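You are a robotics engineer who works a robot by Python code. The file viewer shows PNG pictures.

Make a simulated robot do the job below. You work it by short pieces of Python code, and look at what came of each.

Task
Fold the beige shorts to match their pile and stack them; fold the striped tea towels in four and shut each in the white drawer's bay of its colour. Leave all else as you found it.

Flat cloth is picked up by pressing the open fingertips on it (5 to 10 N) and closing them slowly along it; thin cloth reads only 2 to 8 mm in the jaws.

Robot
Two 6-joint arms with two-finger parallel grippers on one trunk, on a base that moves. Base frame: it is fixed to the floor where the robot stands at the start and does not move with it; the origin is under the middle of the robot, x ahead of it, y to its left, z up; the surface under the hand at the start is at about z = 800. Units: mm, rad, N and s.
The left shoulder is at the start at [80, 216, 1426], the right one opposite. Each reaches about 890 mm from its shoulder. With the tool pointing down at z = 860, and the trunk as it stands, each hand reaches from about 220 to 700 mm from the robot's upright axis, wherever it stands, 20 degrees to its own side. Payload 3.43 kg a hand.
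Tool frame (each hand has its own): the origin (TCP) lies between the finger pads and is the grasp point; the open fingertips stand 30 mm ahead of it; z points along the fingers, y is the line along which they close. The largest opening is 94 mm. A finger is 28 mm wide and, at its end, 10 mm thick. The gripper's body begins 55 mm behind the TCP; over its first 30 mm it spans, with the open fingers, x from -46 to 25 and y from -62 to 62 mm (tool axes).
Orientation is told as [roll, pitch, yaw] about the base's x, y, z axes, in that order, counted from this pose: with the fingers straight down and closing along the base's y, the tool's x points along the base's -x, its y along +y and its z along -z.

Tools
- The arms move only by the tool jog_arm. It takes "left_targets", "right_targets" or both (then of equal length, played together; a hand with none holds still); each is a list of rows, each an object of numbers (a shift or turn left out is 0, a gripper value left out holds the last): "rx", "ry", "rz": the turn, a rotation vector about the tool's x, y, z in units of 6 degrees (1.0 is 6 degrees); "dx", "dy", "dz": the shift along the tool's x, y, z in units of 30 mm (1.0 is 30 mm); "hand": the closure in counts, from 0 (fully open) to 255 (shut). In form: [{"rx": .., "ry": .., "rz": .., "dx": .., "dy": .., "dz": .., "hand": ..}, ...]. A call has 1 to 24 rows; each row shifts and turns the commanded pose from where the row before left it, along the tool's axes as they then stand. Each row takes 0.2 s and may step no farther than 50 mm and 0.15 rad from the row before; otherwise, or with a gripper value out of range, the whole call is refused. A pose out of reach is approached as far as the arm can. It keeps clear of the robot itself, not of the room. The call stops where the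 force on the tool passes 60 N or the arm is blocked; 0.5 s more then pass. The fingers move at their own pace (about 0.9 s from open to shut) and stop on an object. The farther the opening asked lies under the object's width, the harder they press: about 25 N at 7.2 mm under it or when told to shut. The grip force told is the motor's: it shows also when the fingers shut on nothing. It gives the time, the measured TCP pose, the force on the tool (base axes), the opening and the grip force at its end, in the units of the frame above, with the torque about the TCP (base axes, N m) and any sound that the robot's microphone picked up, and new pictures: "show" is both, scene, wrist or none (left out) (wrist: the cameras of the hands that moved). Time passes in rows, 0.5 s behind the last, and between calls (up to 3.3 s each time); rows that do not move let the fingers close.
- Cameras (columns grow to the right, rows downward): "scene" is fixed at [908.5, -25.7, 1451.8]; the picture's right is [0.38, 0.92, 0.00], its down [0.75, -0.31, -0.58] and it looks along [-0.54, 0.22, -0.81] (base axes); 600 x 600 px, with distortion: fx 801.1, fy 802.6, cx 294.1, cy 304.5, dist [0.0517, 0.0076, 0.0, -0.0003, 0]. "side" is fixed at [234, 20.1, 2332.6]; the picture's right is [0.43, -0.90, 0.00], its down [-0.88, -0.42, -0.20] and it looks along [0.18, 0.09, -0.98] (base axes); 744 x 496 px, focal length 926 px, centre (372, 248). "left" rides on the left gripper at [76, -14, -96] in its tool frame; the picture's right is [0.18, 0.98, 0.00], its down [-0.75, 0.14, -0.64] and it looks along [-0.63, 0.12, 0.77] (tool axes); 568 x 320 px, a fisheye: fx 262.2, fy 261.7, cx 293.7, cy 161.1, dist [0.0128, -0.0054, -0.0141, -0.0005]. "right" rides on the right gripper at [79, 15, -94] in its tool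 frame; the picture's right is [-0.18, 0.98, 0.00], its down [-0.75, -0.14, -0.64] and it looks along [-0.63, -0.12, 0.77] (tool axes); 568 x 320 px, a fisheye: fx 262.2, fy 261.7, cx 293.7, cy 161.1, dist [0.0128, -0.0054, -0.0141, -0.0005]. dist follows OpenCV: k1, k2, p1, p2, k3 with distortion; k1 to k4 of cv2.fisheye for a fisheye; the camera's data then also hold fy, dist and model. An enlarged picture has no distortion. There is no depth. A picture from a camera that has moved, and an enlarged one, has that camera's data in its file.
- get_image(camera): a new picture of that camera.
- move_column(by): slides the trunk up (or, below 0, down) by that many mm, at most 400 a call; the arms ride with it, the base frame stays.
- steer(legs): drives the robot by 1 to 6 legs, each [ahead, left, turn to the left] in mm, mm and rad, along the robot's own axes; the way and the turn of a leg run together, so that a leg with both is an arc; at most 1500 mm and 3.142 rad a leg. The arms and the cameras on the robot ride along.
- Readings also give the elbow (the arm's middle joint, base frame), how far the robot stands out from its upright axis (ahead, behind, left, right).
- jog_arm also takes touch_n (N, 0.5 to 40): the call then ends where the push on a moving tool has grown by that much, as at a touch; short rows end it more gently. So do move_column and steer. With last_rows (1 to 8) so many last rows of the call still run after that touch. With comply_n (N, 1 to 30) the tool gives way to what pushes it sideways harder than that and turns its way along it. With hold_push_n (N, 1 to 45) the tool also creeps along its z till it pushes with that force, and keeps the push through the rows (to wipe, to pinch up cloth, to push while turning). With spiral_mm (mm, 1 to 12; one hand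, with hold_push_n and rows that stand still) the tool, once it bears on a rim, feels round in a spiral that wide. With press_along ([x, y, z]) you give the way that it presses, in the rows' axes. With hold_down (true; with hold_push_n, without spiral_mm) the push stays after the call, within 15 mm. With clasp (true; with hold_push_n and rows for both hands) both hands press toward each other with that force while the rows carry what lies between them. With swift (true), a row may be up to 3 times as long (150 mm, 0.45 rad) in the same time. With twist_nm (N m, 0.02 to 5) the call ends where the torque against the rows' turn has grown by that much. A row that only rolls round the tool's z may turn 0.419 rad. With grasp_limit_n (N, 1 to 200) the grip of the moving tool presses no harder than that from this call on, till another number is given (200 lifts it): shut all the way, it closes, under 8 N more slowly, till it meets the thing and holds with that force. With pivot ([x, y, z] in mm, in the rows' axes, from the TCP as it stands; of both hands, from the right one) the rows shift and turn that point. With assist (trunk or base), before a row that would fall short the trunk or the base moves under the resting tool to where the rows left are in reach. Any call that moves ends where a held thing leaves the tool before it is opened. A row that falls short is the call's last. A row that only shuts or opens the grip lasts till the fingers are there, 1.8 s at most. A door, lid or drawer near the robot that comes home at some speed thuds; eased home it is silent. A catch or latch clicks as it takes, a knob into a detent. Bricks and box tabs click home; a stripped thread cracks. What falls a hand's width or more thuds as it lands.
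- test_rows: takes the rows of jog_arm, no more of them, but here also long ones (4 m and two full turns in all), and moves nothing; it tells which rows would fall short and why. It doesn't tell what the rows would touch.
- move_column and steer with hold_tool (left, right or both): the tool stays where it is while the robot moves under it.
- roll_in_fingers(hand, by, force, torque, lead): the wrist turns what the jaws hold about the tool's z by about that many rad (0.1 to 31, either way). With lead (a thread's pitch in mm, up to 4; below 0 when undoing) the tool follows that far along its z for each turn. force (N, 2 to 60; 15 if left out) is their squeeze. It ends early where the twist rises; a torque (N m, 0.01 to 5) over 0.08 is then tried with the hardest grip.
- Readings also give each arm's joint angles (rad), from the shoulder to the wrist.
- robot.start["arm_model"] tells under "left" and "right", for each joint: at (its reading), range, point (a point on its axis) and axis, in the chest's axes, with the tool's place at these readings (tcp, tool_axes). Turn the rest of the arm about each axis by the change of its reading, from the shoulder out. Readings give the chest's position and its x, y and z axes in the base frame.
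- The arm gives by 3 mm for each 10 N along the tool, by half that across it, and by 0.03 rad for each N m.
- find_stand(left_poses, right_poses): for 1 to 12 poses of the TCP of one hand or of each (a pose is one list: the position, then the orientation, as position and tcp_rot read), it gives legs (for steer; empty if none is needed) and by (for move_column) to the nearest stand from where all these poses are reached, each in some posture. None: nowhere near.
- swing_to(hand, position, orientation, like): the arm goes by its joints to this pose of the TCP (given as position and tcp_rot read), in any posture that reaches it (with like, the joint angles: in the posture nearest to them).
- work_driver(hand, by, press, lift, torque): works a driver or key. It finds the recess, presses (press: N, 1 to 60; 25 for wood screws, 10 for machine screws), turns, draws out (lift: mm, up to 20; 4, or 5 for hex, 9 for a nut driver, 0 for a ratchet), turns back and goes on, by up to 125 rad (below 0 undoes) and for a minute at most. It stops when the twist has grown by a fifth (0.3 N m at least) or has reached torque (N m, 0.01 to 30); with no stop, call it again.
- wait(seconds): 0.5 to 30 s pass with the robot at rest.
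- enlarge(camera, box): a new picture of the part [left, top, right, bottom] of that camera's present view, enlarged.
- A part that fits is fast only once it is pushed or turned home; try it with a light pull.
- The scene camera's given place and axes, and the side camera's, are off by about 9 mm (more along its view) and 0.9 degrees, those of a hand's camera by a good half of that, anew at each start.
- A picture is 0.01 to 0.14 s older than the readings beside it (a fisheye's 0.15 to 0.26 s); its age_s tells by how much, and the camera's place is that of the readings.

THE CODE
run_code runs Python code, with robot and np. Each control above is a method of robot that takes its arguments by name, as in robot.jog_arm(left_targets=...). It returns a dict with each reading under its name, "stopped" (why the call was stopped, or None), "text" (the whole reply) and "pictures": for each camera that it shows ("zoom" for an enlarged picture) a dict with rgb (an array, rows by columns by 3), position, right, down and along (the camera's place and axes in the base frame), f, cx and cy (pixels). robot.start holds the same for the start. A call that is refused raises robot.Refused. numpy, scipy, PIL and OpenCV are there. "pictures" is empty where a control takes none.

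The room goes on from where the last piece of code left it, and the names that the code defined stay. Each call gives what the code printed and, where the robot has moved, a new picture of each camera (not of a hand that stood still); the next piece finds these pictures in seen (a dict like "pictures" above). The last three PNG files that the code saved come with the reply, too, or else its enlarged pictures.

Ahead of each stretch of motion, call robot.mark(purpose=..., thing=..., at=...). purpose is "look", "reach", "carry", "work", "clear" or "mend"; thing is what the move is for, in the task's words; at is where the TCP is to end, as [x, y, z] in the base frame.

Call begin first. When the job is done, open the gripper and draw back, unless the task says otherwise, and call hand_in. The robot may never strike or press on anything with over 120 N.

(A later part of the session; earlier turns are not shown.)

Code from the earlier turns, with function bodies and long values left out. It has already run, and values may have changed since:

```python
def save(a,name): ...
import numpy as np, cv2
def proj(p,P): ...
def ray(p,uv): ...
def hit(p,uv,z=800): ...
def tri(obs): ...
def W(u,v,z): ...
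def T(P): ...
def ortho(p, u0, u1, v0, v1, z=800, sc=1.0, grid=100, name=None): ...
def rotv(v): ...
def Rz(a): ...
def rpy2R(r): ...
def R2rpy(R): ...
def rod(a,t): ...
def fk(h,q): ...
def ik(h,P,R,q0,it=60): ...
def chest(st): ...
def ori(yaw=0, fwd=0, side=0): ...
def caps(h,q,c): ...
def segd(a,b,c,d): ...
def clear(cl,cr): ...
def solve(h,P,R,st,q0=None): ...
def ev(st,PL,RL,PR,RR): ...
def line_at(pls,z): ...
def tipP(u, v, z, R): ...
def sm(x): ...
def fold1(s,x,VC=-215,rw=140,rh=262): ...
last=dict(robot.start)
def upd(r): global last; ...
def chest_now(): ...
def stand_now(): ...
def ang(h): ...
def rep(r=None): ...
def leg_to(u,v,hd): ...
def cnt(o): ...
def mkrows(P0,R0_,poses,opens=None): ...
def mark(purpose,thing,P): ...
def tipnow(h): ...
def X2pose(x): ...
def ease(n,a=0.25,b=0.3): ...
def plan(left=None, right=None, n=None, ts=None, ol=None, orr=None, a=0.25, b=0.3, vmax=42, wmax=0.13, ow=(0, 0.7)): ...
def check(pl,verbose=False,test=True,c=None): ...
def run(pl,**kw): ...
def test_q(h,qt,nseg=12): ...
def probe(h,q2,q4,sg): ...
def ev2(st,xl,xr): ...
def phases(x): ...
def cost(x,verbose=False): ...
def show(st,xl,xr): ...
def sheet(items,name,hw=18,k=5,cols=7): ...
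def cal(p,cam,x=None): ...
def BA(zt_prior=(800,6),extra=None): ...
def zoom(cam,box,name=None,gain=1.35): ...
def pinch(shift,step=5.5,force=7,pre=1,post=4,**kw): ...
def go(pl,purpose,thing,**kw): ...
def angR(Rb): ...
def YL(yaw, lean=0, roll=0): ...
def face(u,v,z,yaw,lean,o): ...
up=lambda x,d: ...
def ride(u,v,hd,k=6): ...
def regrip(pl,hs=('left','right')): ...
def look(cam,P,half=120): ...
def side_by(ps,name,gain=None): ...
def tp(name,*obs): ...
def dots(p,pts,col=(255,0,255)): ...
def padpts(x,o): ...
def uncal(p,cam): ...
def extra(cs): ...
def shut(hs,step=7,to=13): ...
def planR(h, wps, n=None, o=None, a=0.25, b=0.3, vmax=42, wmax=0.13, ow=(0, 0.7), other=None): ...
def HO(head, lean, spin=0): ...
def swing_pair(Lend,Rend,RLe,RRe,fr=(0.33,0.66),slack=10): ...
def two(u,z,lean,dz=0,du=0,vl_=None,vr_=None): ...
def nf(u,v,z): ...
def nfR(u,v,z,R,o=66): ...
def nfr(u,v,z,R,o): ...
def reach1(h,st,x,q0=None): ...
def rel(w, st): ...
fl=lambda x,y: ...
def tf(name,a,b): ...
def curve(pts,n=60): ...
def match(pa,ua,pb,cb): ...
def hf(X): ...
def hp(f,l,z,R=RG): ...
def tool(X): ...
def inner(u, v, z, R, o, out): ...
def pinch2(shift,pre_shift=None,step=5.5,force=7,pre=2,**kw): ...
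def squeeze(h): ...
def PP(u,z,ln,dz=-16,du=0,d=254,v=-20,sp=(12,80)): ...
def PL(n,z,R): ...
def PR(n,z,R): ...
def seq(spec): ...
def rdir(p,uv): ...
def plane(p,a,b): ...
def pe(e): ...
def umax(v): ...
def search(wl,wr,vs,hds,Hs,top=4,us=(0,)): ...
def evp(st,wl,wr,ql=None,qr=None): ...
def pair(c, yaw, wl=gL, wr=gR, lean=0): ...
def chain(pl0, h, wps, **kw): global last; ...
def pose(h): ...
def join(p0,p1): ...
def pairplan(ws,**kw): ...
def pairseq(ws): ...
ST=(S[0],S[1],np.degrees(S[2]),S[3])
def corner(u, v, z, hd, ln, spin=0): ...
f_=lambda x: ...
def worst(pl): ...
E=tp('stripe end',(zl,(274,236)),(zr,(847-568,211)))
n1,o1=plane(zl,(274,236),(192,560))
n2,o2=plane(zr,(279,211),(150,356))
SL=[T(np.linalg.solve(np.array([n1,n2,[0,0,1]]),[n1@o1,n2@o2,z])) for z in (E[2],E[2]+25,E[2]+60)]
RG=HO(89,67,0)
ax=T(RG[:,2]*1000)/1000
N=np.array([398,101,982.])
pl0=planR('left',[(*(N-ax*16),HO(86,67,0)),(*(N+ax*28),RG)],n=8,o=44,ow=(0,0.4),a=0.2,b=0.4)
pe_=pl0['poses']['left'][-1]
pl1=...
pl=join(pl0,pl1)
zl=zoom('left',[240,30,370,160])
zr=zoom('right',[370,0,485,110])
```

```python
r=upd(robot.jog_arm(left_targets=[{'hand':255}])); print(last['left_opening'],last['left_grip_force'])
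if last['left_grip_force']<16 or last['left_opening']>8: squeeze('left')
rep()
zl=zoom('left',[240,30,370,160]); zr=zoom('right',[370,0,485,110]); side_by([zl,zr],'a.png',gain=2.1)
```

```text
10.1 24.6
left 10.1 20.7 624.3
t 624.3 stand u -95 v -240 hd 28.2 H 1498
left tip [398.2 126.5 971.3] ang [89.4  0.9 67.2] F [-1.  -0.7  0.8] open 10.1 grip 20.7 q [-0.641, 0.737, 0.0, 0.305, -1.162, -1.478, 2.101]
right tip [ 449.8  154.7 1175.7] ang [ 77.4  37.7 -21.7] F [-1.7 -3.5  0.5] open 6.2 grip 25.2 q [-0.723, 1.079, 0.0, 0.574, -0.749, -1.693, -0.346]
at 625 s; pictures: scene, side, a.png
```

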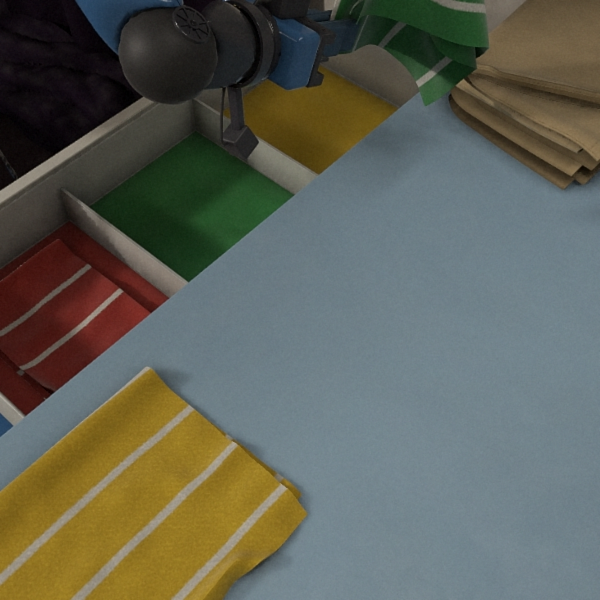

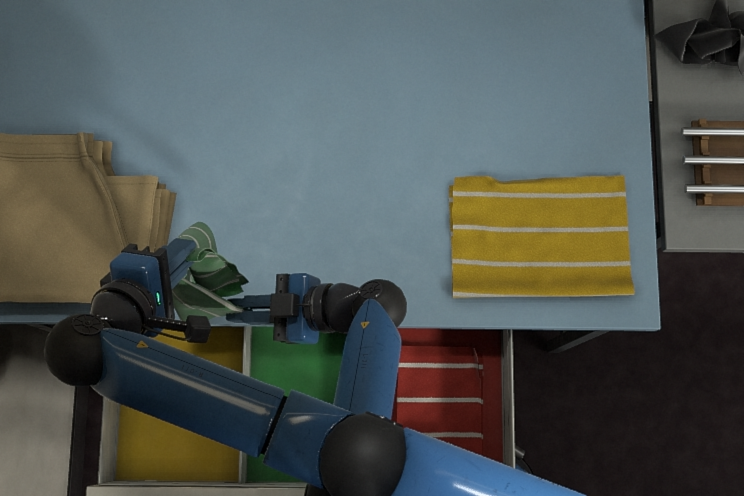

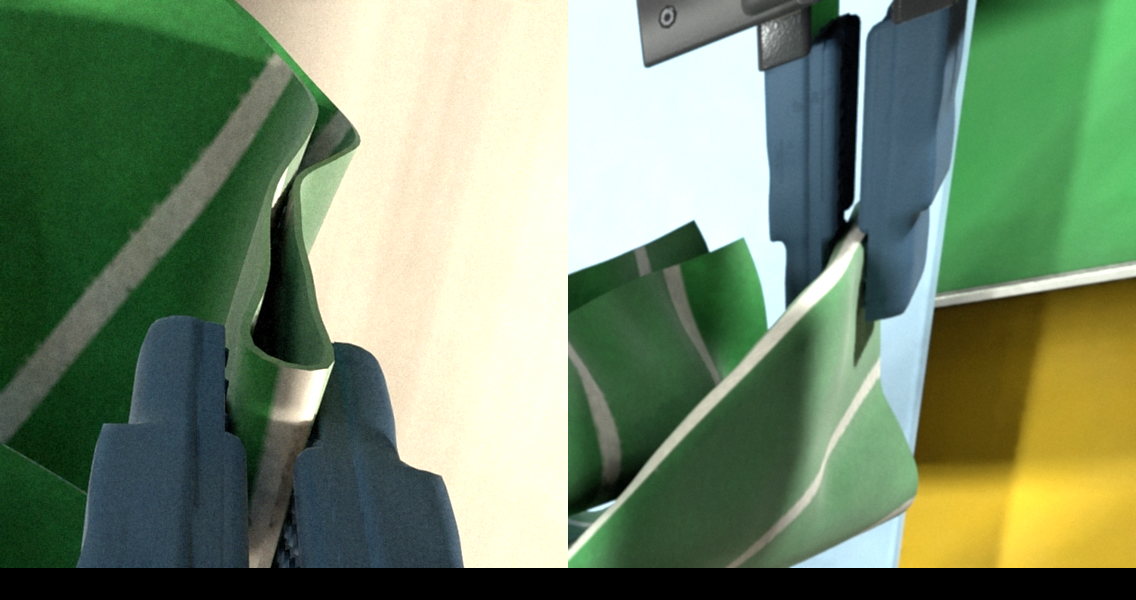

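```python
Lw=[(395,95,975,HO(55,56,0)),(420,60,982,HO(10,50,0)),(480,72,1000,HO(-25,44,-18)),(555,88,1050,ori(-72,33,-12)),(610,84,1098,ori(-90,30,0))]
Rw=[(475,80,1176,ori(80,39,-18)),(510,-25,1170,ori(82,38,-15)),(548,-90,1150,ori(85,36,-10)),(585,-135,1118,ori(88,33,-4)),(610,-156,1098,ori(90,30,0))]
pl=planR('left',Lw,other=('right',Rw,None),wmax=0.14)
print([round(np.linalg.norm((a[0]+30*a[1][:,2])-(b[0]+30*b[1][:,2]))) for a,b in zip(pl['poses']['left'],pl['poses']['right'])])
check(pl,verbose=True)
```

```text
[213, 213, 213, 214, 214, 215, 216, 218, 219, 220, 222, 223, 224, 225, 226, 227, 228, 228, 229, 231, 231, 231, 233, 235, 236, 238, 239, 240, 240, 240, 240]
0 28 {'left': [-0.64, 0.69, 0.0, 0.41, -1.16, -1.49, 2.05], 'right': [-0.72, 1.07, 0.0, 0.59, -0.75, -1.7, -0.35]}
1 49 {'left': [-0.65, 0.6, 0.0, 0.58, -1.15, -1.49, 1.95], 'right': [-0.72, 1.04, 0.0, 0.66, -0.75, -1.71, -0.38]}
2 71 {'left': [-0.65, 0.51, 0.0, 0.75, -1.14, -1.47, 1.85], 'right': [-0.71, 0.99, 0.0, 0.75, -0.75, -1.74, -0.42]}
3 92 {'left': [-0.65, 0.43, 0.0, 0.92, -1.12, -1.43, 1.74], 'right': [-0.7, 0.94, 0.0, 0.85, -0.76, -1.76, -0.46]}
4 102 {'left': [-0.65, 0.35, 0.0, 1.07, -1.09, -1.38, 1.62], 'right': [-0.68, 0.89, 0.0, 0.95, -0.76, -1.78, -0.51]}
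5 91 {'left': [-0.65, 0.27, 0.0, 1.21, -1.04, -1.3, 1.5], 'right': [-0.67, 0.84, 0.0, 1.05, -0.76, -1.79, -0.55]}
6 78 {'left': [-0.63, 0.2, 0.0, 1.34, -0.97, -1.22, 1.37], 'right': [-0.65, 0.79, 0.0, 1.15, -0.76, -1.8, -0.6]}
7 65 {'left': [-0.61, 0.14, 0.0, 1.44, -0.89, -1.13, 1.23], 'right': [-0.63, 0.74, 0.0, 1.24, -0.76, -1.81, -0.65]}
8 50 {'left': [-0.58, 0.1, 0.0, 1.51, -0.79, -1.04, 1.08], 'right': [-0.6, 0.7, 0.0, 1.33, -0.76, -1.82, -0.69]}
9 44 {'left': [-0.55, 0.06, 0.0, 1.57, -0.67, -0.96, 0.91], 'right': [-0.58, 0.66, 0.0, 1.4, -0.75, -1.83, -0.73]}
10 48 {'left': [-0.51, 0.04, 0.0, 1.6, -0.53, -0.89, 0.72], 'right': [-0.55, 0.62, 0.0, 1.47, -0.74, -1.84, -0.77]}
11 61 {'left': [-0.46, 0.03, 0.0, 1.63, -0.37, -0.84, 0.5], 'right': [-0.52, 0.58, 0.0, 1.53, -0.72, -1.84, -0.81]}
12 79 {'left': [-0.41, 0.03, 0.0, 1.63, -0.19, -0.81, 0.25], 'right': [-0.49, 0.56, 0.0, 1.58, -0.71, -1.84, -0.84]}
13 100 {'left': [-0.36, 0.05, 0.0, 1.63, 0.0, -0.8, -0.01], 'right': [-0.46, 0.54, 0.0, 1.62, -0.7, -1.83, -0.87]}
14 106 {'left': [-0.31, 0.07, 0.0, 1.6, 0.19, -0.83, -0.27], 'right': [-0.44, 0.52, 0.0, 1.64, -0.68, -1.83, -0.89]}
15 109 {'left': [-0.26, 0.11, 0.0, 1.57, 0.34, -0.88, -0.5], 'right': [-0.41, 0.5, 0.0, 1.66, -0.66, -1.82, -0.9]}
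16 112 {'left': [-0.22, 0.16, 0.0, 1.51, 0.46, -0.95, -0.71], 'right': [-0.39, 0.49, 0.0, 1.68, -0.64, -1.81, -0.92]}
17 116 {'left': [-0.19, 0.22, 0.0, 1.45, 0.53, -1.02, -0.88], 'right': [-0.37, 0.48, 0.0, 1.7, -0.62, -1.8, -0.94]}
18 121 {'left': [-0.17, 0.29, 0.0, 1.39, 0.56, -1.08, -1.03], 'right': [-0.34, 0.46, 0.0, 1.71, -0.6, -1.79, -0.95]}
19 126 {'left': [-0.17, 0.35, 0.0, 1.32, 0.56, -1.12, -1.15], 'right': [-0.3, 0.45, 0.0, 1.73, -0.56, -1.77, -0.97]}
20 129 {'left': [-0.18, 0.42, 0.0, 1.26, 0.53, -1.16, -1.25], 'right': [-0.27, 0.44, 0.0, 1.74, -0.52, -1.75, -0.99]}
21 131 {'left': [-0.19, 0.5, 0.0, 1.2, 0.48, -1.18, -1.33], 'right': [-0.22, 0.42, 0.0, 1.74, -0.47, -1.72, -1.01]}
22 134 {'left': [-0.22, 0.58, 0.0, 1.13, 0.41, -1.19, -1.41], 'right': [-0.17, 0.41, 0.0, 1.73, -0.42, -1.69, -1.04]}
23 137 {'left': [-0.24, 0.65, 0.0, 1.06, 0.34, -1.2, -1.47], 'right': [-0.13, 0.4, 0.0, 1.72, -0.38, -1.66, -1.06]}
24 139 {'left': [-0.26, 0.71, 0.0, 1.0, 0.28, -1.2, -1.54], 'right': [-0.1, 0.41, 0.0, 1.71, -0.34, -1.65, -1.07]}
25 141 {'left': [-0.28, 0.77, 0.0, 0.94, 0.22, -1.2, -1.6], 'right': [-0.08, 0.41, 0.0, 1.69, -0.32, -1.63, -1.09]}
26 142 {'left': [-0.3, 0.81, 0.0, 0.89, 0.18, -1.19, -1.65], 'right': [-0.06, 0.41, 0.0, 1.68, -0.29, -1.62, -1.1]}
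27 143 {'left': [-0.32, 0.85, 0.0, 0.85, 0.14, -1.18, -1.69], 'right': [-0.04, 0.41, 0.0, 1.67, -0.27, -1.61, -1.11]}
28 144 {'left': [-0.33, 0.88, 0.0, 0.81, 0.11, -1.18, -1.71], 'right': [-0.03, 0.42, 0.0, 1.66, -0.26, -1.61, -1.12]}
29 144 {'left': [-0.34, 0.89, 0.0, 0.79, 0.09, -1.17, -1.73], 'right': [-0.03, 0.42, 0.0, 1.65, -0.25, -1.6, -1.12]}
30 144 {'left': [-0.34, 0.9, 0.0, 0.79, 0.08, -1.17, -1.74], 'right': [-0.02, 0.42, 0.0, 1.65, -0.25, -1.6, -1.12]}
rows 31 step 28 turn 0.14 clear 28
  left {'err': 0.05, 'marg': 0.38, 'elbow': 0.41, 'wrist': 0.8, 'wallv': 402.71, 'wallu': 374.51, 'lowarm': 921.58, 'dq': 0.26} [-0.34, 0.9, 0.0, 0.79, 0.08, -1.17, -1.74]
  right {'err': 0.03, 'marg': 0.17, 'elbow': 0.59, 'wrist': 1.6, 'wallv': 339.44, 'wallu': 374.5, 'lowarm': 1127.53, 'dq': 0.1} [-0.02, 0.42, 0.0, 1.65, -0.25, -1.6, -1.12]
at 625 s; pictures: none, as the robot has not moved
```

```python
r=go(pl,'mend','green tea towel',at='left')
z1=look('scene',W(610,-35,1000),210); save(np.clip(z1['rgb']*1.5,0,255),'b.png')
zl=zoom('left',[170,0,400,200]); zr=zoom('right',[190,0,420,200]); side_by([zl,zr],'a.png')
```

```text
rows 31 step 28 turn 0.14 clear 28
  left {'err': 0.05, 'marg': 0.38, 'elbow': 0.41, 'wrist': 0.8, 'wallv': 402.71, 'wallu': 374.51, 'lowarm': 921.58, 'dq': 0.26} [-0.34, 0.9, 0.0, 0.79, 0.08, -1.17, -1.74]
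  right {'err': 0.03, 'marg': 0.17, 'elbow': 0.59, 'wrist': 1.6, 'wallv': 339.44, 'wallu': 374.5, 'lowarm': 1127.53, 'dq': 0.1} [-0.02, 0.42, 0.0, 1.65, -0.25, -1.6, -1.12]
stopped: None
t 632.0 stand u -95 v -240 hd 28.2 H 1498
left tip [ 609.7   83.5 1097.6] ang [-90.2  30.1  -0.3] F [-2.9  0.6  0.3] open 3.6 grip 4.1 q [-0.337, 0.895, 0.0, 0.794, 0.087, -1.171, -1.74]
right tip [ 609.7 -156.5 1097.9] ang [89.8 30.1 -0.2] F [-2.7 -1.3 -1.3] open 6.2 grip 25.1 q [-0.026, 0.415, 0.0, 1.655, -0.255, -1.604, -1.119]
at 633 s; pictures: scene, right, left, side, b.png, a.png
```

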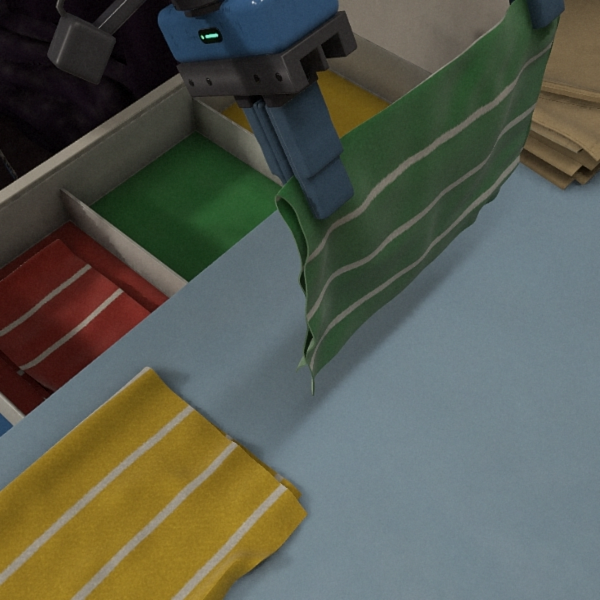

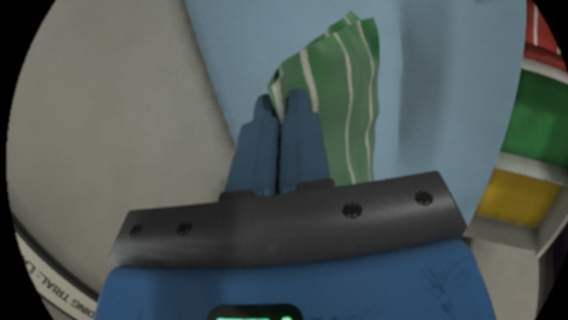

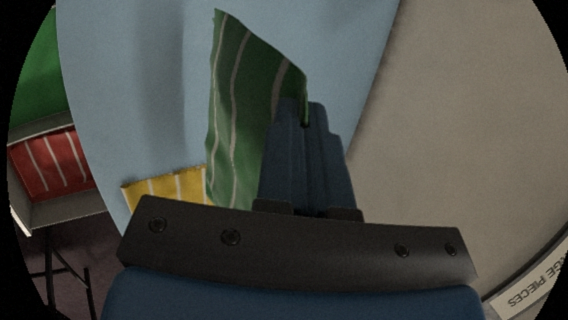

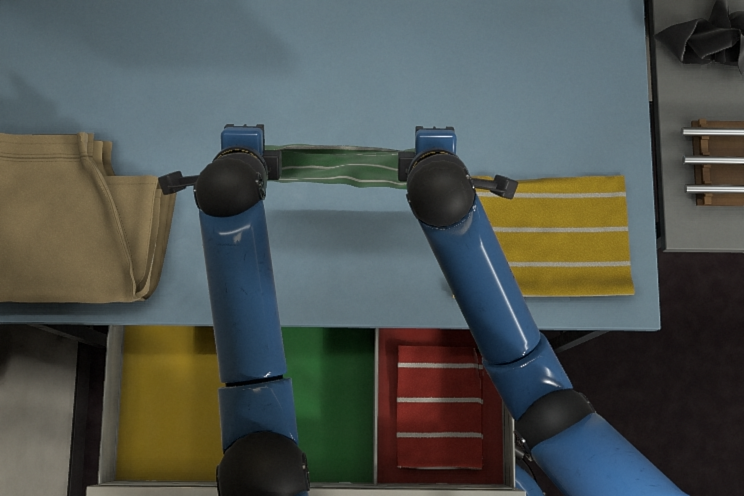

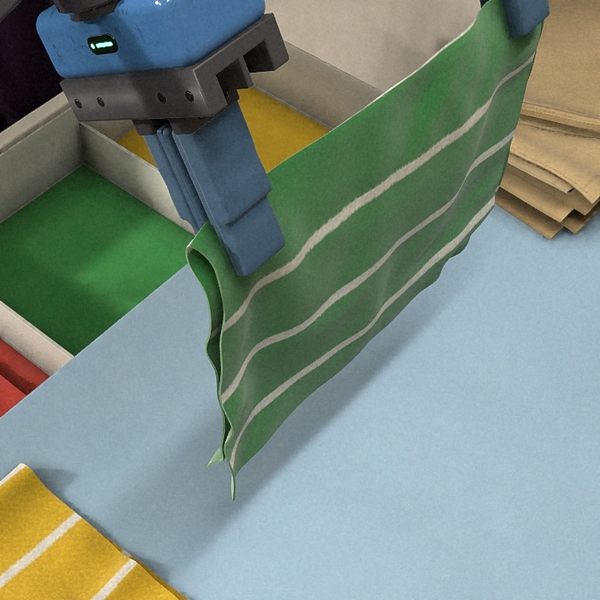

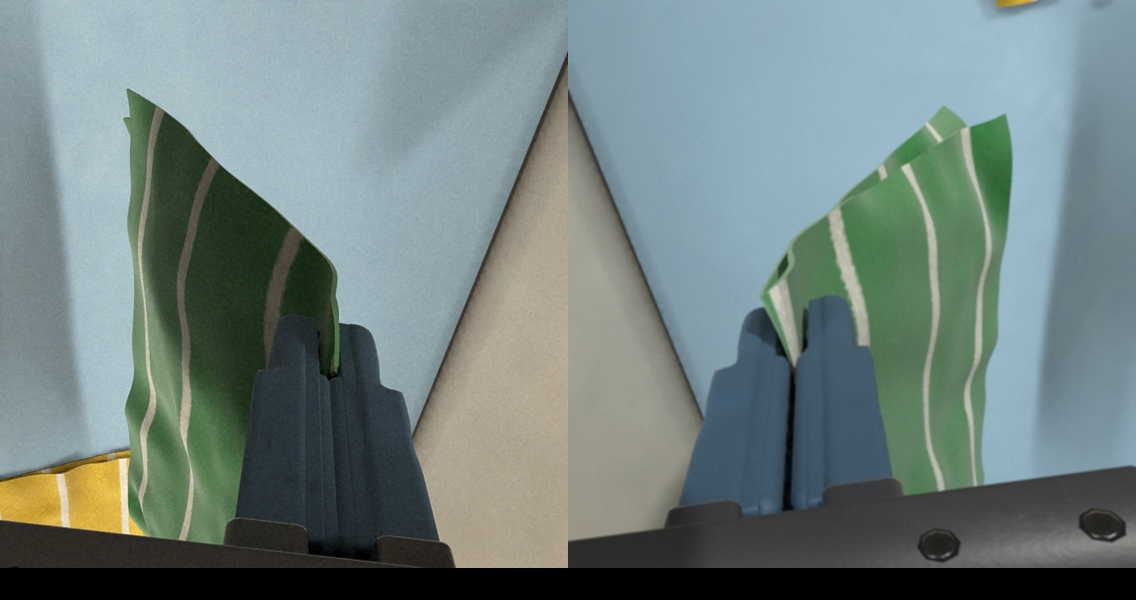

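```python
tp('R far layer corner',(z1,(233,500)),(zr,(944-568,106))); tp('R near layer corner',(z1,(210,465)),(zr,(1004-568,115)))
for z in (915,925): print(z,T(hit(zl,(127,89),z)),T(hit(zl,(124,117),z)))
for H in (1388,1360):
  for w in [(630,985,33),(600,975,33),(560,945,36),(510,890,36),(460,835,32),(440,815,28)]:
    print(H,w,end=' '); pe(evp((*ST[:3],H),(w[0],84,w[1],ori(-90,w[2],0)),(w[0],-156,w[1],ori(90,w[2],0))))
```

```text
R far layer corner [ 629.3 -185.9  932.6] [1.7, 1.7]
R near layer corner [ 602.9 -178.2  932. ] [0.3, 0.3]
915 [609.6 114.3 915. ] [607.8 103.1 915. ]
925 [606.9 115.8 925. ] [605.2 105.1 925. ]
1388 (630, 985, 33) {'err': 0.01, 'marg': 0.49, 'elb': 0.64, 'clear': 144.0, 'low': 1022.41, 'inw': 0.34} [-0.34, 0.96, 0.0, 0.64, 0.1, -1.03, -1.75] [-0.02, 0.43, 0.0, 1.6, -0.27, -1.52, -1.12]
1388 (600, 975, 33) {'err': 0.0, 'marg': 0.47, 'elb': 0.91, 'clear': 144.0, 'low': 1009.07, 'inw': 0.33} [-0.33, 0.81, 0.0, 0.91, 0.1, -1.14, -1.75] [-0.05, 0.35, 0.0, 1.69, -0.28, -1.53, -1.09]
1388 (560, 945, 36) {'err': 0.01, 'marg': 0.56, 'elb': 1.15, 'clear': 144.0, 'low': 989.59, 'inw': 0.32} [-0.32, 0.61, 0.0, 1.15, 0.11, -1.14, -1.76] [-0.11, 0.21, 0.0, 1.77, -0.34, -1.45, -1.02]
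1388 (510, 890, 36) {'err': 0.02, 'marg': 0.66, 'elb': 1.26, 'clear': 144.0, 'low': 973.33, 'inw': 0.3} [-0.3, 0.44, 0.0, 1.26, 0.13, -1.08, -1.79] [-0.18, 0.07, 0.0, 1.78, -0.39, -1.35, -0.9]
1388 (460, 835, 32) {'err': 0.01, 'marg': 0.7, 'elb': 1.28, 'clear': 144.0, 'low': 955.21, 'inw': 0.29} [-0.29, 0.33, 0.0, 1.28, 0.12, -1.07, -1.81] [-0.25, -0.02, 0.0, 1.73, -0.38, -1.3, -0.8]
1388 (440, 815, 28) {'err': 0.0, 'marg': 0.68, 'elb': 1.26, 'clear': 144.0, 'low': 951.08, 'inw': 0.28} [-0.28, 0.32, 0.0, 1.26, 0.11, -1.11, -1.8] [-0.26, -0.03, 0.0, 1.71, -0.34, -1.32, -0.79]
1360 (630, 985, 33) {'err': 0.01, 'marg': 0.42, 'elb': 0.74, 'clear': 144.0, 'low': 999.92, 'inw': 0.34} [-0.34, 0.95, 0.0, 0.74, 0.09, -1.13, -1.74] [-0.02, 0.46, 0.0, 1.65, -0.27, -1.59, -1.14]
1360 (600, 975, 33) {'err': 0.0, 'marg': 0.4, 'elb': 0.98, 'clear': 144.0, 'low': 985.96, 'inw': 0.33} [-0.33, 0.81, 0.0, 0.98, 0.09, -1.23, -1.74] [-0.05, 0.38, 0.0, 1.74, -0.28, -1.61, -1.12]
1360 (560, 945, 36) {'err': 0.01, 'marg': 0.48, 'elb': 1.22, 'clear': 144.0, 'low': 964.57, 'inw': 0.32} [-0.32, 0.62, 0.0, 1.22, 0.11, -1.22, -1.75] [-0.11, 0.24, 0.0, 1.83, -0.34, -1.53, -1.05]
1360 (510, 890, 36) {'err': 0.03, 'marg': 0.58, 'elb': 1.34, 'clear': 144.0, 'low': 950.21, 'inw': 0.3} [-0.3, 0.45, 0.0, 1.34, 0.12, -1.17, -1.77] [-0.18, 0.09, 0.0, 1.85, -0.38, -1.43, -0.94]
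1360 (460, 835, 32) {'err': 0.0, 'marg': 0.62, 'elb': 1.37, 'clear': 144.0, 'low': 936.7, 'inw': 0.29} [-0.29, 0.33, 0.0, 1.37, 0.12, -1.16, -1.79] [-0.25, -0.01, 0.0, 1.81, -0.37, -1.38, -0.84]
1360 (440, 815, 28) {'err': 0.0, 'marg': 0.6, 'elb': 1.36, 'clear': 144.0, 'low': 932.43, 'inw': 0.28} [-0.28, 0.31, 0.0, 1.36, 0.1, -1.2, -1.79] [-0.26, -0.03, 0.0, 1.79, -0.33, -1.41, -0.82]
at 633 s; pictures: none, as the robot has not moved
```

```python
mark('mend','green tea towel',W(452,-24,840))
r=upd(robot.move_column(by=-110)); rep(r)
path=[(626,977,31,8),(600,969,32,12),(566,951,35,12),(521,906,36,12),(479,851,32,12),(452,816,28,12)]
pl=planR('left',[(u,84+dv,z,ori(-90,l,0)) for u,z,l,dv in path],other=('right',[(u,-156+dv,z,ori(90,l,0)) for u,z,l,dv in path],None),n=19,a=0.25,b=0.3)
r=go(pl,'mend','green tea towel',at='left')
z1=look('scene',W(520,-25,810),200); save(np.clip(z1['rgb']*1.4,0,255),'b.png')
zl=zoom('left',[230,0,520,220]); zr=zoom('right',[50,0,340,220]); side_by([zl,zr],'a.png')
zs=zoom('side',[220,170,470,345],'c.png',1.5)
```

```text
stopped: None
t 634.7 stand u -95 v -240 hd 28.2 H 1388
left tip [610.1  83.5 989.5] ang [-90.2  30.2  -0.3] F [-2.7  0.5 -0.2] open 3.6 grip 4.8 q [-0.337, 0.899, 0.0, 0.792, 0.089, -1.171, -1.74]
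right tip [ 609.3 -156.8  988.7] ang [89.8 30.2 -0.2] F [-1.5 -2.   0.9] open 6.2 grip 24.5 q [-0.026, 0.415, 0.0, 1.656, -0.255, -1.606, -1.119]
rows 19 step 20 turn 0.03 clear 144
  left {'err': 0.03, 'marg': 0.53, 'elbow': 0.56, 'wrist': 1.02, 'wallv': 402.57, 'wallu': 358.95, 'lowarm': 854.93, 'dq': 0.18} [-0.26, 0.36, 0.0, 1.2, 0.12, -1.09, -1.83]
  right {'err': 0.05, 'marg': 0.42, 'elbow': 1.56, 'wrist': 1.32, 'wallv': 700.58, 'wallu': 358.94, 'lowarm': 854.93, 'dq': 0.06} [-0.26, 0.02, 0.0, 1.66, -0.34, -1.32, -0.79]
stopped: None
t 638.9 stand u -95 v -240 hd 28.2 H 1388
left tip [452.2  95.9 814.5] ang [-89.8  27.9   0.2] F [-0.9  2.3 -0.4] open 3.6 grip 4.3 q [-0.267, 0.365, 0.0, 1.196, 0.115, -1.086, -1.824]
right tip [ 451.6 -143.4  816.2] ang [90.  28.1  0.2] F [-2.4 -0.5  0.4] open 6.2 grip 24.7 q [-0.264, 0.014, 0.0, 1.665, -0.337, -1.319, -0.789]
at 640 s; pictures: scene, right, left, side, b.png, a.png, c.png
```

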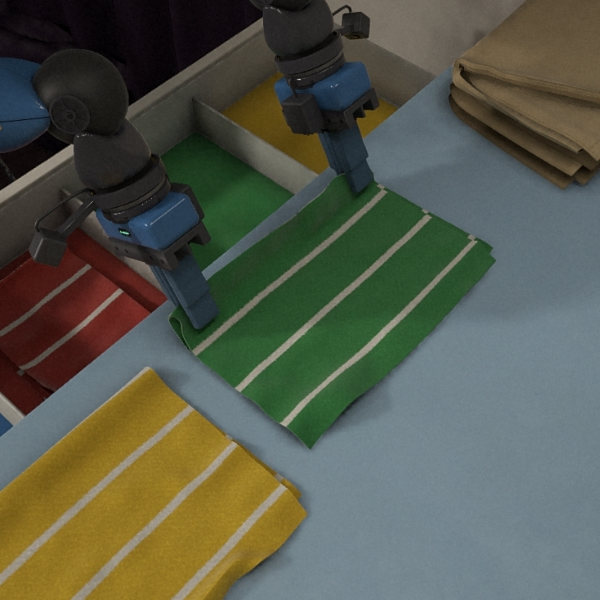

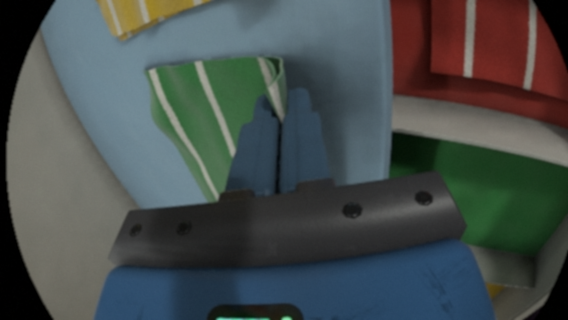

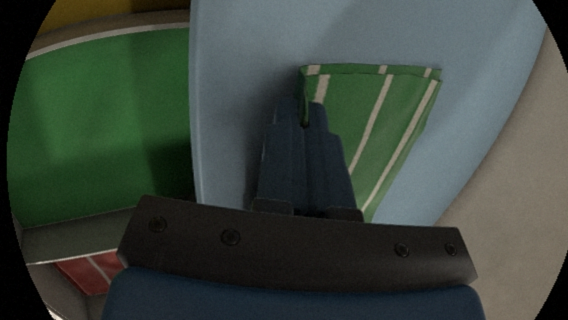

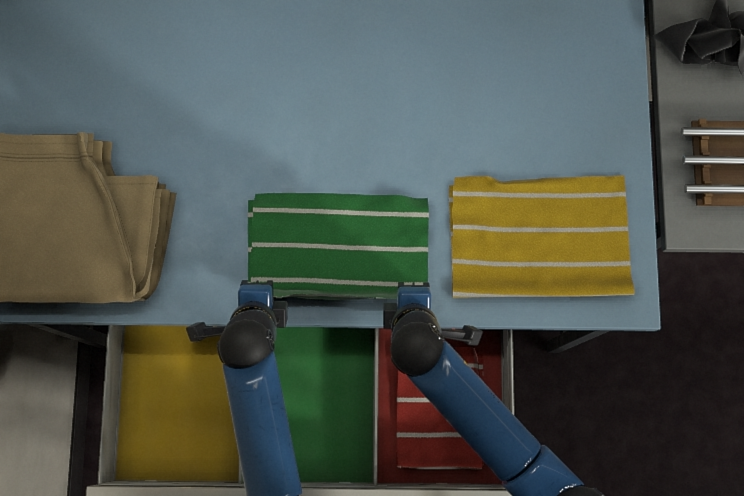

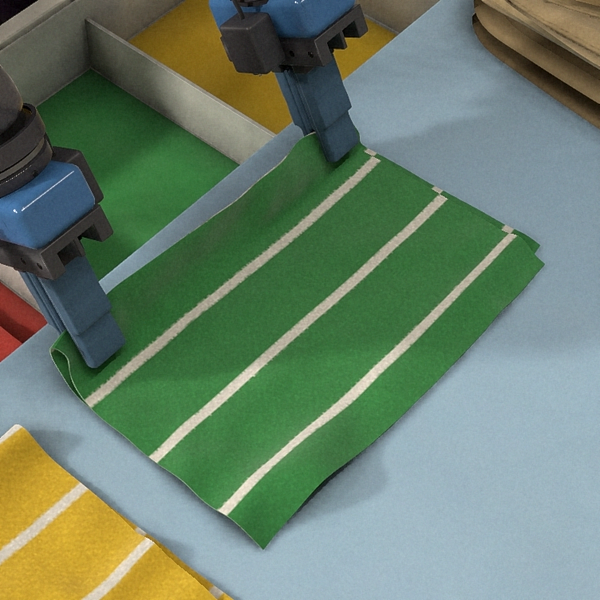

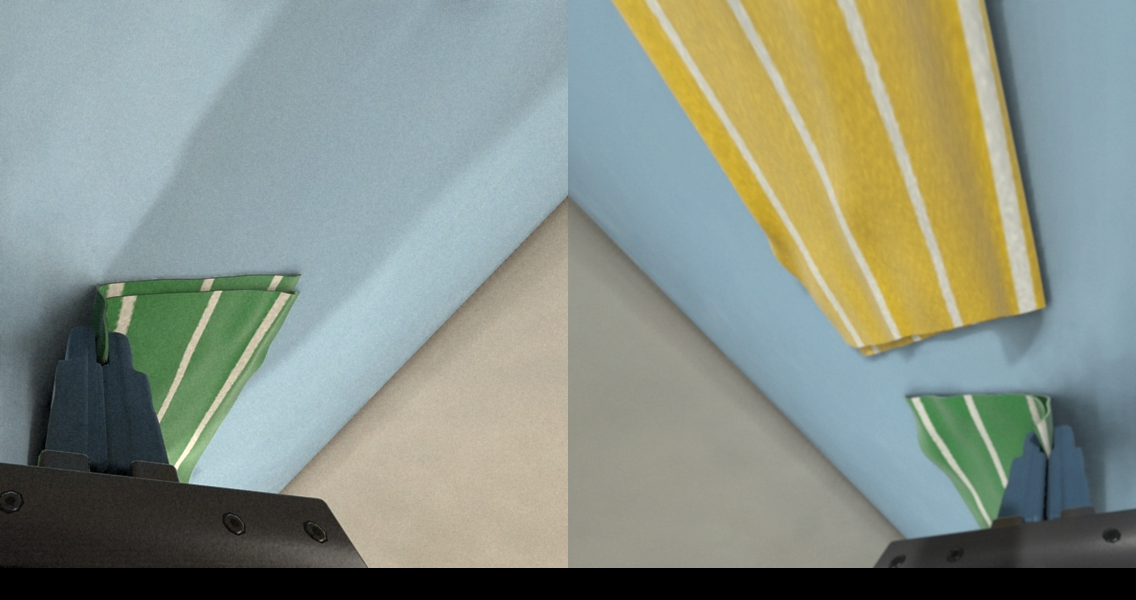

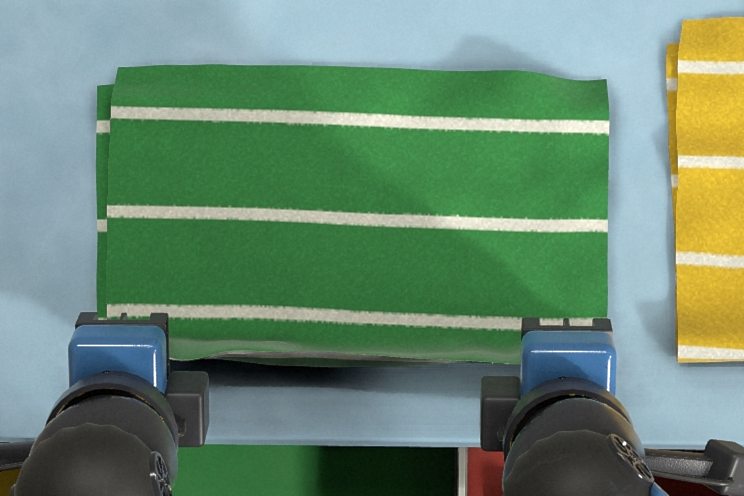

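```python
rel_=[(452,816,28,None),(450,819,26,22),(444,817,22,None),(435,814,17,None),(424,812,12,None),(413,811,9,None),(407,815,8,None),(406,830,8,None)]
pl0=seq({'left':[(u,96,z,ori(-90,l,0),o) for u,z,l,o in rel_],'right':[(u,-143.5,z,ori(90,l,0),o) for u,z,l,o in rel_]})
AG=-1
pl1=chain(pl0,'left',[(412,75,880,ori(-62,11,0)),(435,10,922,ori(-20,12,0)),(448,-20,930,HO(AG,12,0))],o=70,ow=(0.1,0.8),a=0.05,
    other=('right',[(450,-140,885,ori(115,6,0)),(545,-85,925,ori(160,2,0)),(590,-24,930,HO(AG,0,180))],70))
for h in pl1['rows']:
    for r_ in pl1['rows'][h]:
        if 'hand' in r_: r_['hand']=min(r_['hand'],195)
pl=join(pl0,pl1)
r=go(pl,'mend','green tea towel',at='left')
z1=look('scene',W(520,-25,810),200); save(np.clip(z1['rgb']*1.4,0,255),'b.png')
zs=zoom('side',[220,170,470,345],'c.png',1.5)
```

```text
rows 23 step 25 turn 0.13 clear 31
  left {'err': 0.05, 'marg': 0.31, 'elbow': 1.1, 'wrist': 1.09, 'wallv': 403.0, 'wallu': 528.11, 'lowarm': 854.93, 'dq': 0.14} [-0.51, 0.52, 0.0, 1.37, 0.0, -1.69, -0.0]
  right {'err': 0.04, 'marg': 0.14, 'elbow': 0.63, 'wrist': 1.32, 'wallv': 553.87, 'wallu': 309.28, 'lowarm': 854.93, 'dq': 0.18} [-0.13, 0.94, 0.0, 0.63, -0.0, -1.57, -2.5]
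stopped: None
t 648.7 stand u -95 v -240 hd 28.2 H 1388
left tip [447.1 -20.4 930.6] ang [-1.1 12.2 -0.3] F [0.9 0.7 0.1] open 69.8 grip 0.1 q [-0.504, 0.518, 0.0, 1.386, 0.003, -1.689, -0.007]
right tip [589.8 -23.3 928.8] ang [179.1  -0.2   0. ] F [ 1.3 -0.6 -0.6] open 70.3 grip 0.0 q [-0.131, 0.944, 0.0, 0.613, 0.002, -1.56, -2.501]
at 649 s; pictures: scene, right, left, side, b.png, c.png
```

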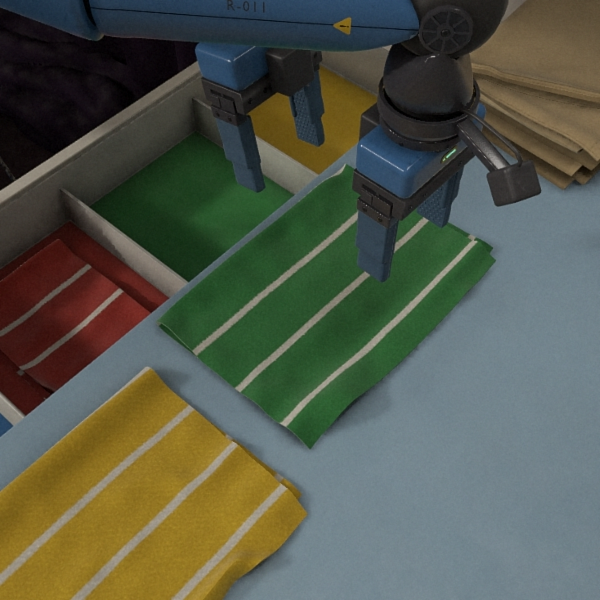

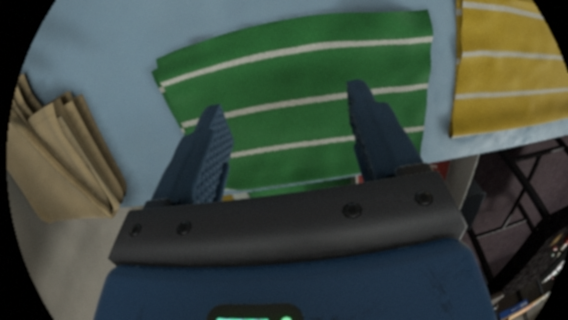

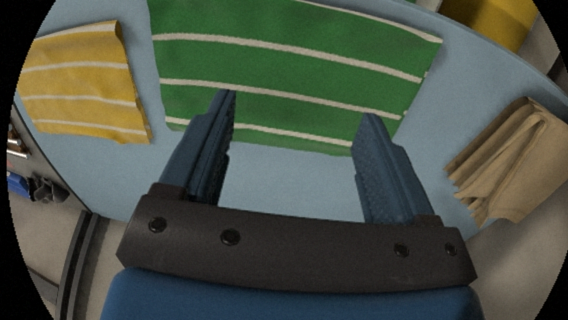

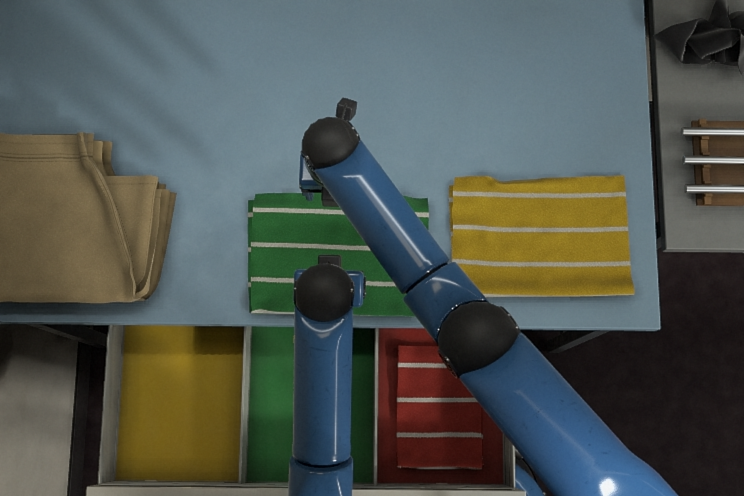

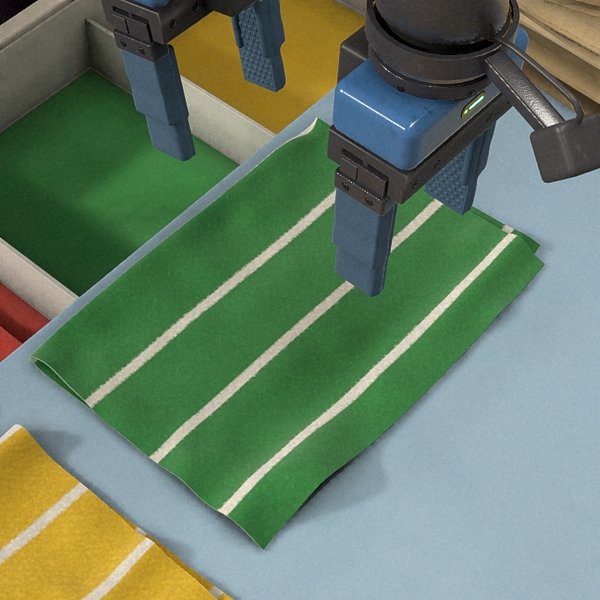

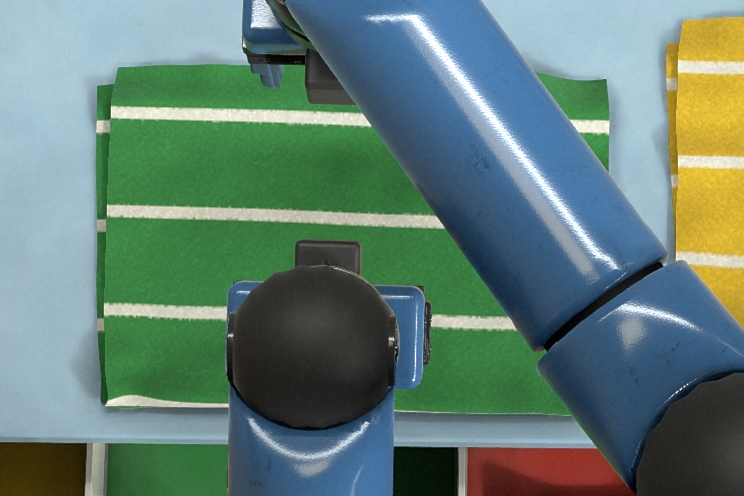

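```python
for nm,a,b in [('stripe3',(111,113),(609,127)),('stripe2',(107,211),(608,226)),('stripe1',(105,310),(607,326))]:
    A=T(hit(zs,a,804)); B=T(hit(zs,b,804)); print(nm,A,B,'mid',(A+B)/2,'w',round(np.linalg.norm(A-B),1))
print('bottom left edge',T(hit(zs,(97,127),802)),T(hit(zs,(97,226),802)),T(hit(zs,(98,325),802)),'corner',T(hit(zs,(97,86),802)))
print('near edge',T(hit(zs,(106,406),805)),T(hit(zs,(400,411),805)),T(hit(z1,(32,359),810)),'far',T(hit(zs,(240,65),804)),T(hit(zs,(606,80),804)))
pR=cal(robot.get_image(camera='right')['pictures']['right'],'right'); pL=cal(robot.get_image(camera='left')['pictures']['left'],'left')
zr=zoom('right',[130,0,450,170]); zl=zoom('left',[130,0,460,180]); side_by([zl,zr],'a.png')
z2=look('scene',W(615,-110,808),60); save(np.clip(z2['rgb']*1.7,0,255),'b.png')
```

```text
stripe3 [590.2 119.  804. ] [ 585.  -176.2  804. ] mid [587.6 -28.6 804. ] w 295.2
stripe2 [530.8 119.2 804. ] [ 525.2 -175.5  804. ] mid [528.  -28.1 804. ] w 294.8
stripe1 [471.8 118.2 804. ] [ 465.7 -174.8  804. ] mid [468.8 -28.3 804. ] w 293.1
bottom left edge [582.  127.3 802. ] [522.2 125.  802. ] [463.3 122.3 802. ] corner [607.1 128.2 802. ]
near edge [415.4 115.5 805. ] [414.4 -54.8 805. ] [ 420.4 -175.2  810. ] far [620.4  43.4 804. ] [ 613.7 -174.4  804. ]
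at 649 s; pictures: a.png, b.png
```

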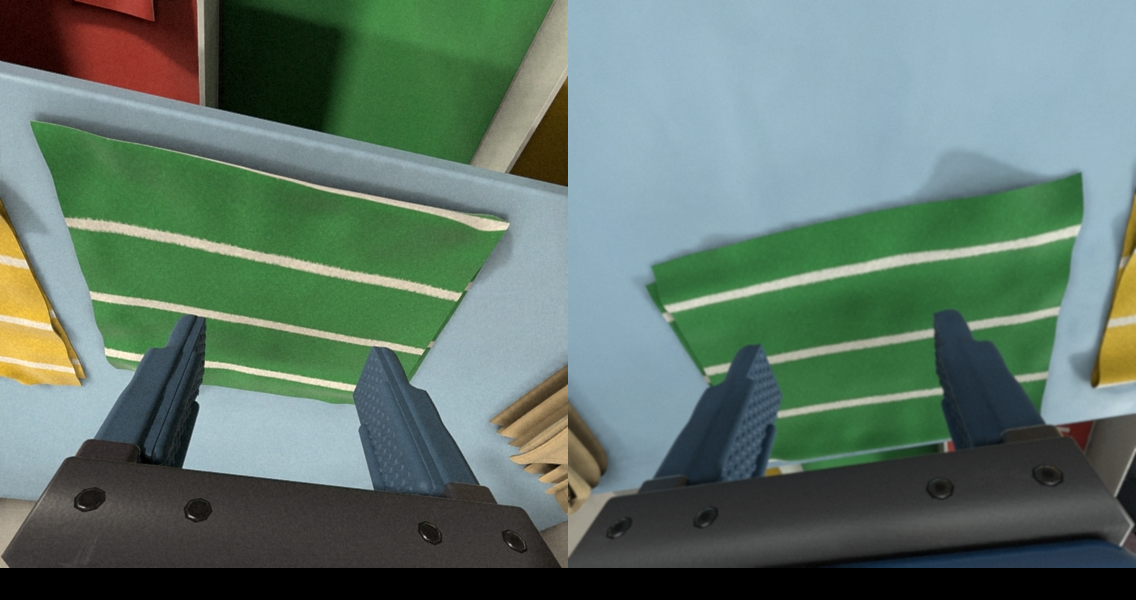

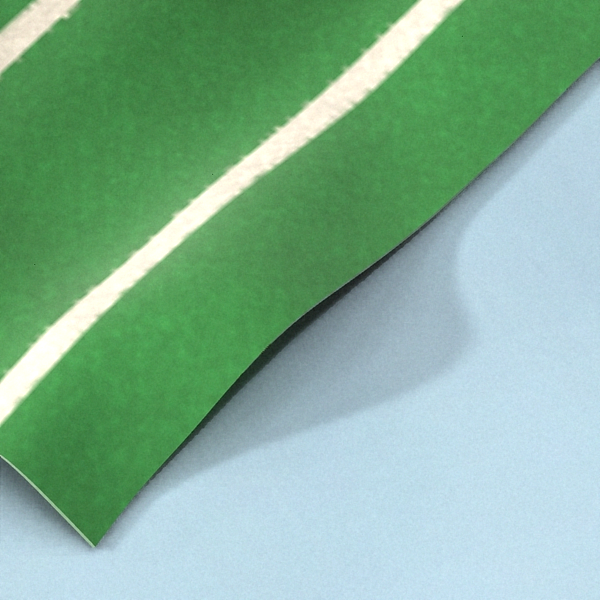

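```python
mark('reach','green tea towel',W(513,-22.4,835))
r=upd(robot.move_column(by=-105))
RLg=HO(0,12,0); RRg=HO(0,0,180)
pl=planR('left',[(440,-22.4,807.6,RLg)],n=4,a=0.2,b=0.6,other=('right',[(586,-22.4,804.6,RRg)],None))
r=go(pl,'reach','green tea towel',at='left')
if r and not r['stopped']:
    mark('work','green tea towel',pose('right')[0])
    r=pinch2({'left':(0,0),'right':(0,0)},force=6,pre=3); rep(r)
zl=zoom('left',[235,30,375,150]); zr=zoom('right',[220,30,350,150]); side_by([zl,zr],'a.png')
z1=look('scene',W(606,-24,815),45); save(np.clip(z1['rgb']*1.8,0,255),'b.png')
```

```text
rows 4 step 7 turn 0.01 clear 32
  left {'err': 0.05, 'marg': 0.33, 'elbow': 1.37, 'wrist': 1.65, 'wallv': 550.54, 'wallu': 533.47, 'lowarm': 874.9, 'dq': 0.01} [-0.51, 0.49, 0.0, 1.37, -0.0, -1.65, 0.02]
  right {'err': 0.02, 'marg': 0.46, 'elbow': 0.55, 'wrist': 1.49, 'wallv': 552.41, 'wallu': 310.05, 'lowarm': 872.6, 'dq': 0.02} [-0.14, 0.95, 0.0, 0.55, -0.0, -1.49, -2.51]
stopped: None
t 651.6 stand u -95 v -240 hd 28.2 H 1283
left tip [439.8 -22.2 806.2] ang [ 0.2 11.9  0.1] F [-0.2  1.5  2.4] open 69.8 grip 0.1 q [-0.513, 0.489, 0.0, 1.374, -0.007, -1.653, 0.021]
right tip [586.3 -22.1 803.4] ang [179.9  -0.3  -0.1] F [-1.1 -2.  -0.3] open 70.3 grip 0.1 q [-0.136, 0.955, 0.0, 0.525, 0.002, -1.485, -2.513]
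stopped: None
t 661.0 stand u -97 v -241 hd 28.2 H 1283
left tip [440.3 -22.6 805.3] ang [ 0.  12.1  0.3] F [-0.5  0.2  7.1] open 4.8 grip 24.9 q [-0.513, 0.492, 0.0, 1.361, -0.009, -1.644, 0.019]
right tip [586.2 -21.9 802.4] ang [-179.8    0.3    0. ] F [-1.3 -1.8  6.4] open 4.1 grip 5.0 q [-0.138, 0.956, 0.0, 0.515, -0.003, -1.47, -2.513]
at 661 s; pictures: scene, right, left, side, a.png, b.png
```

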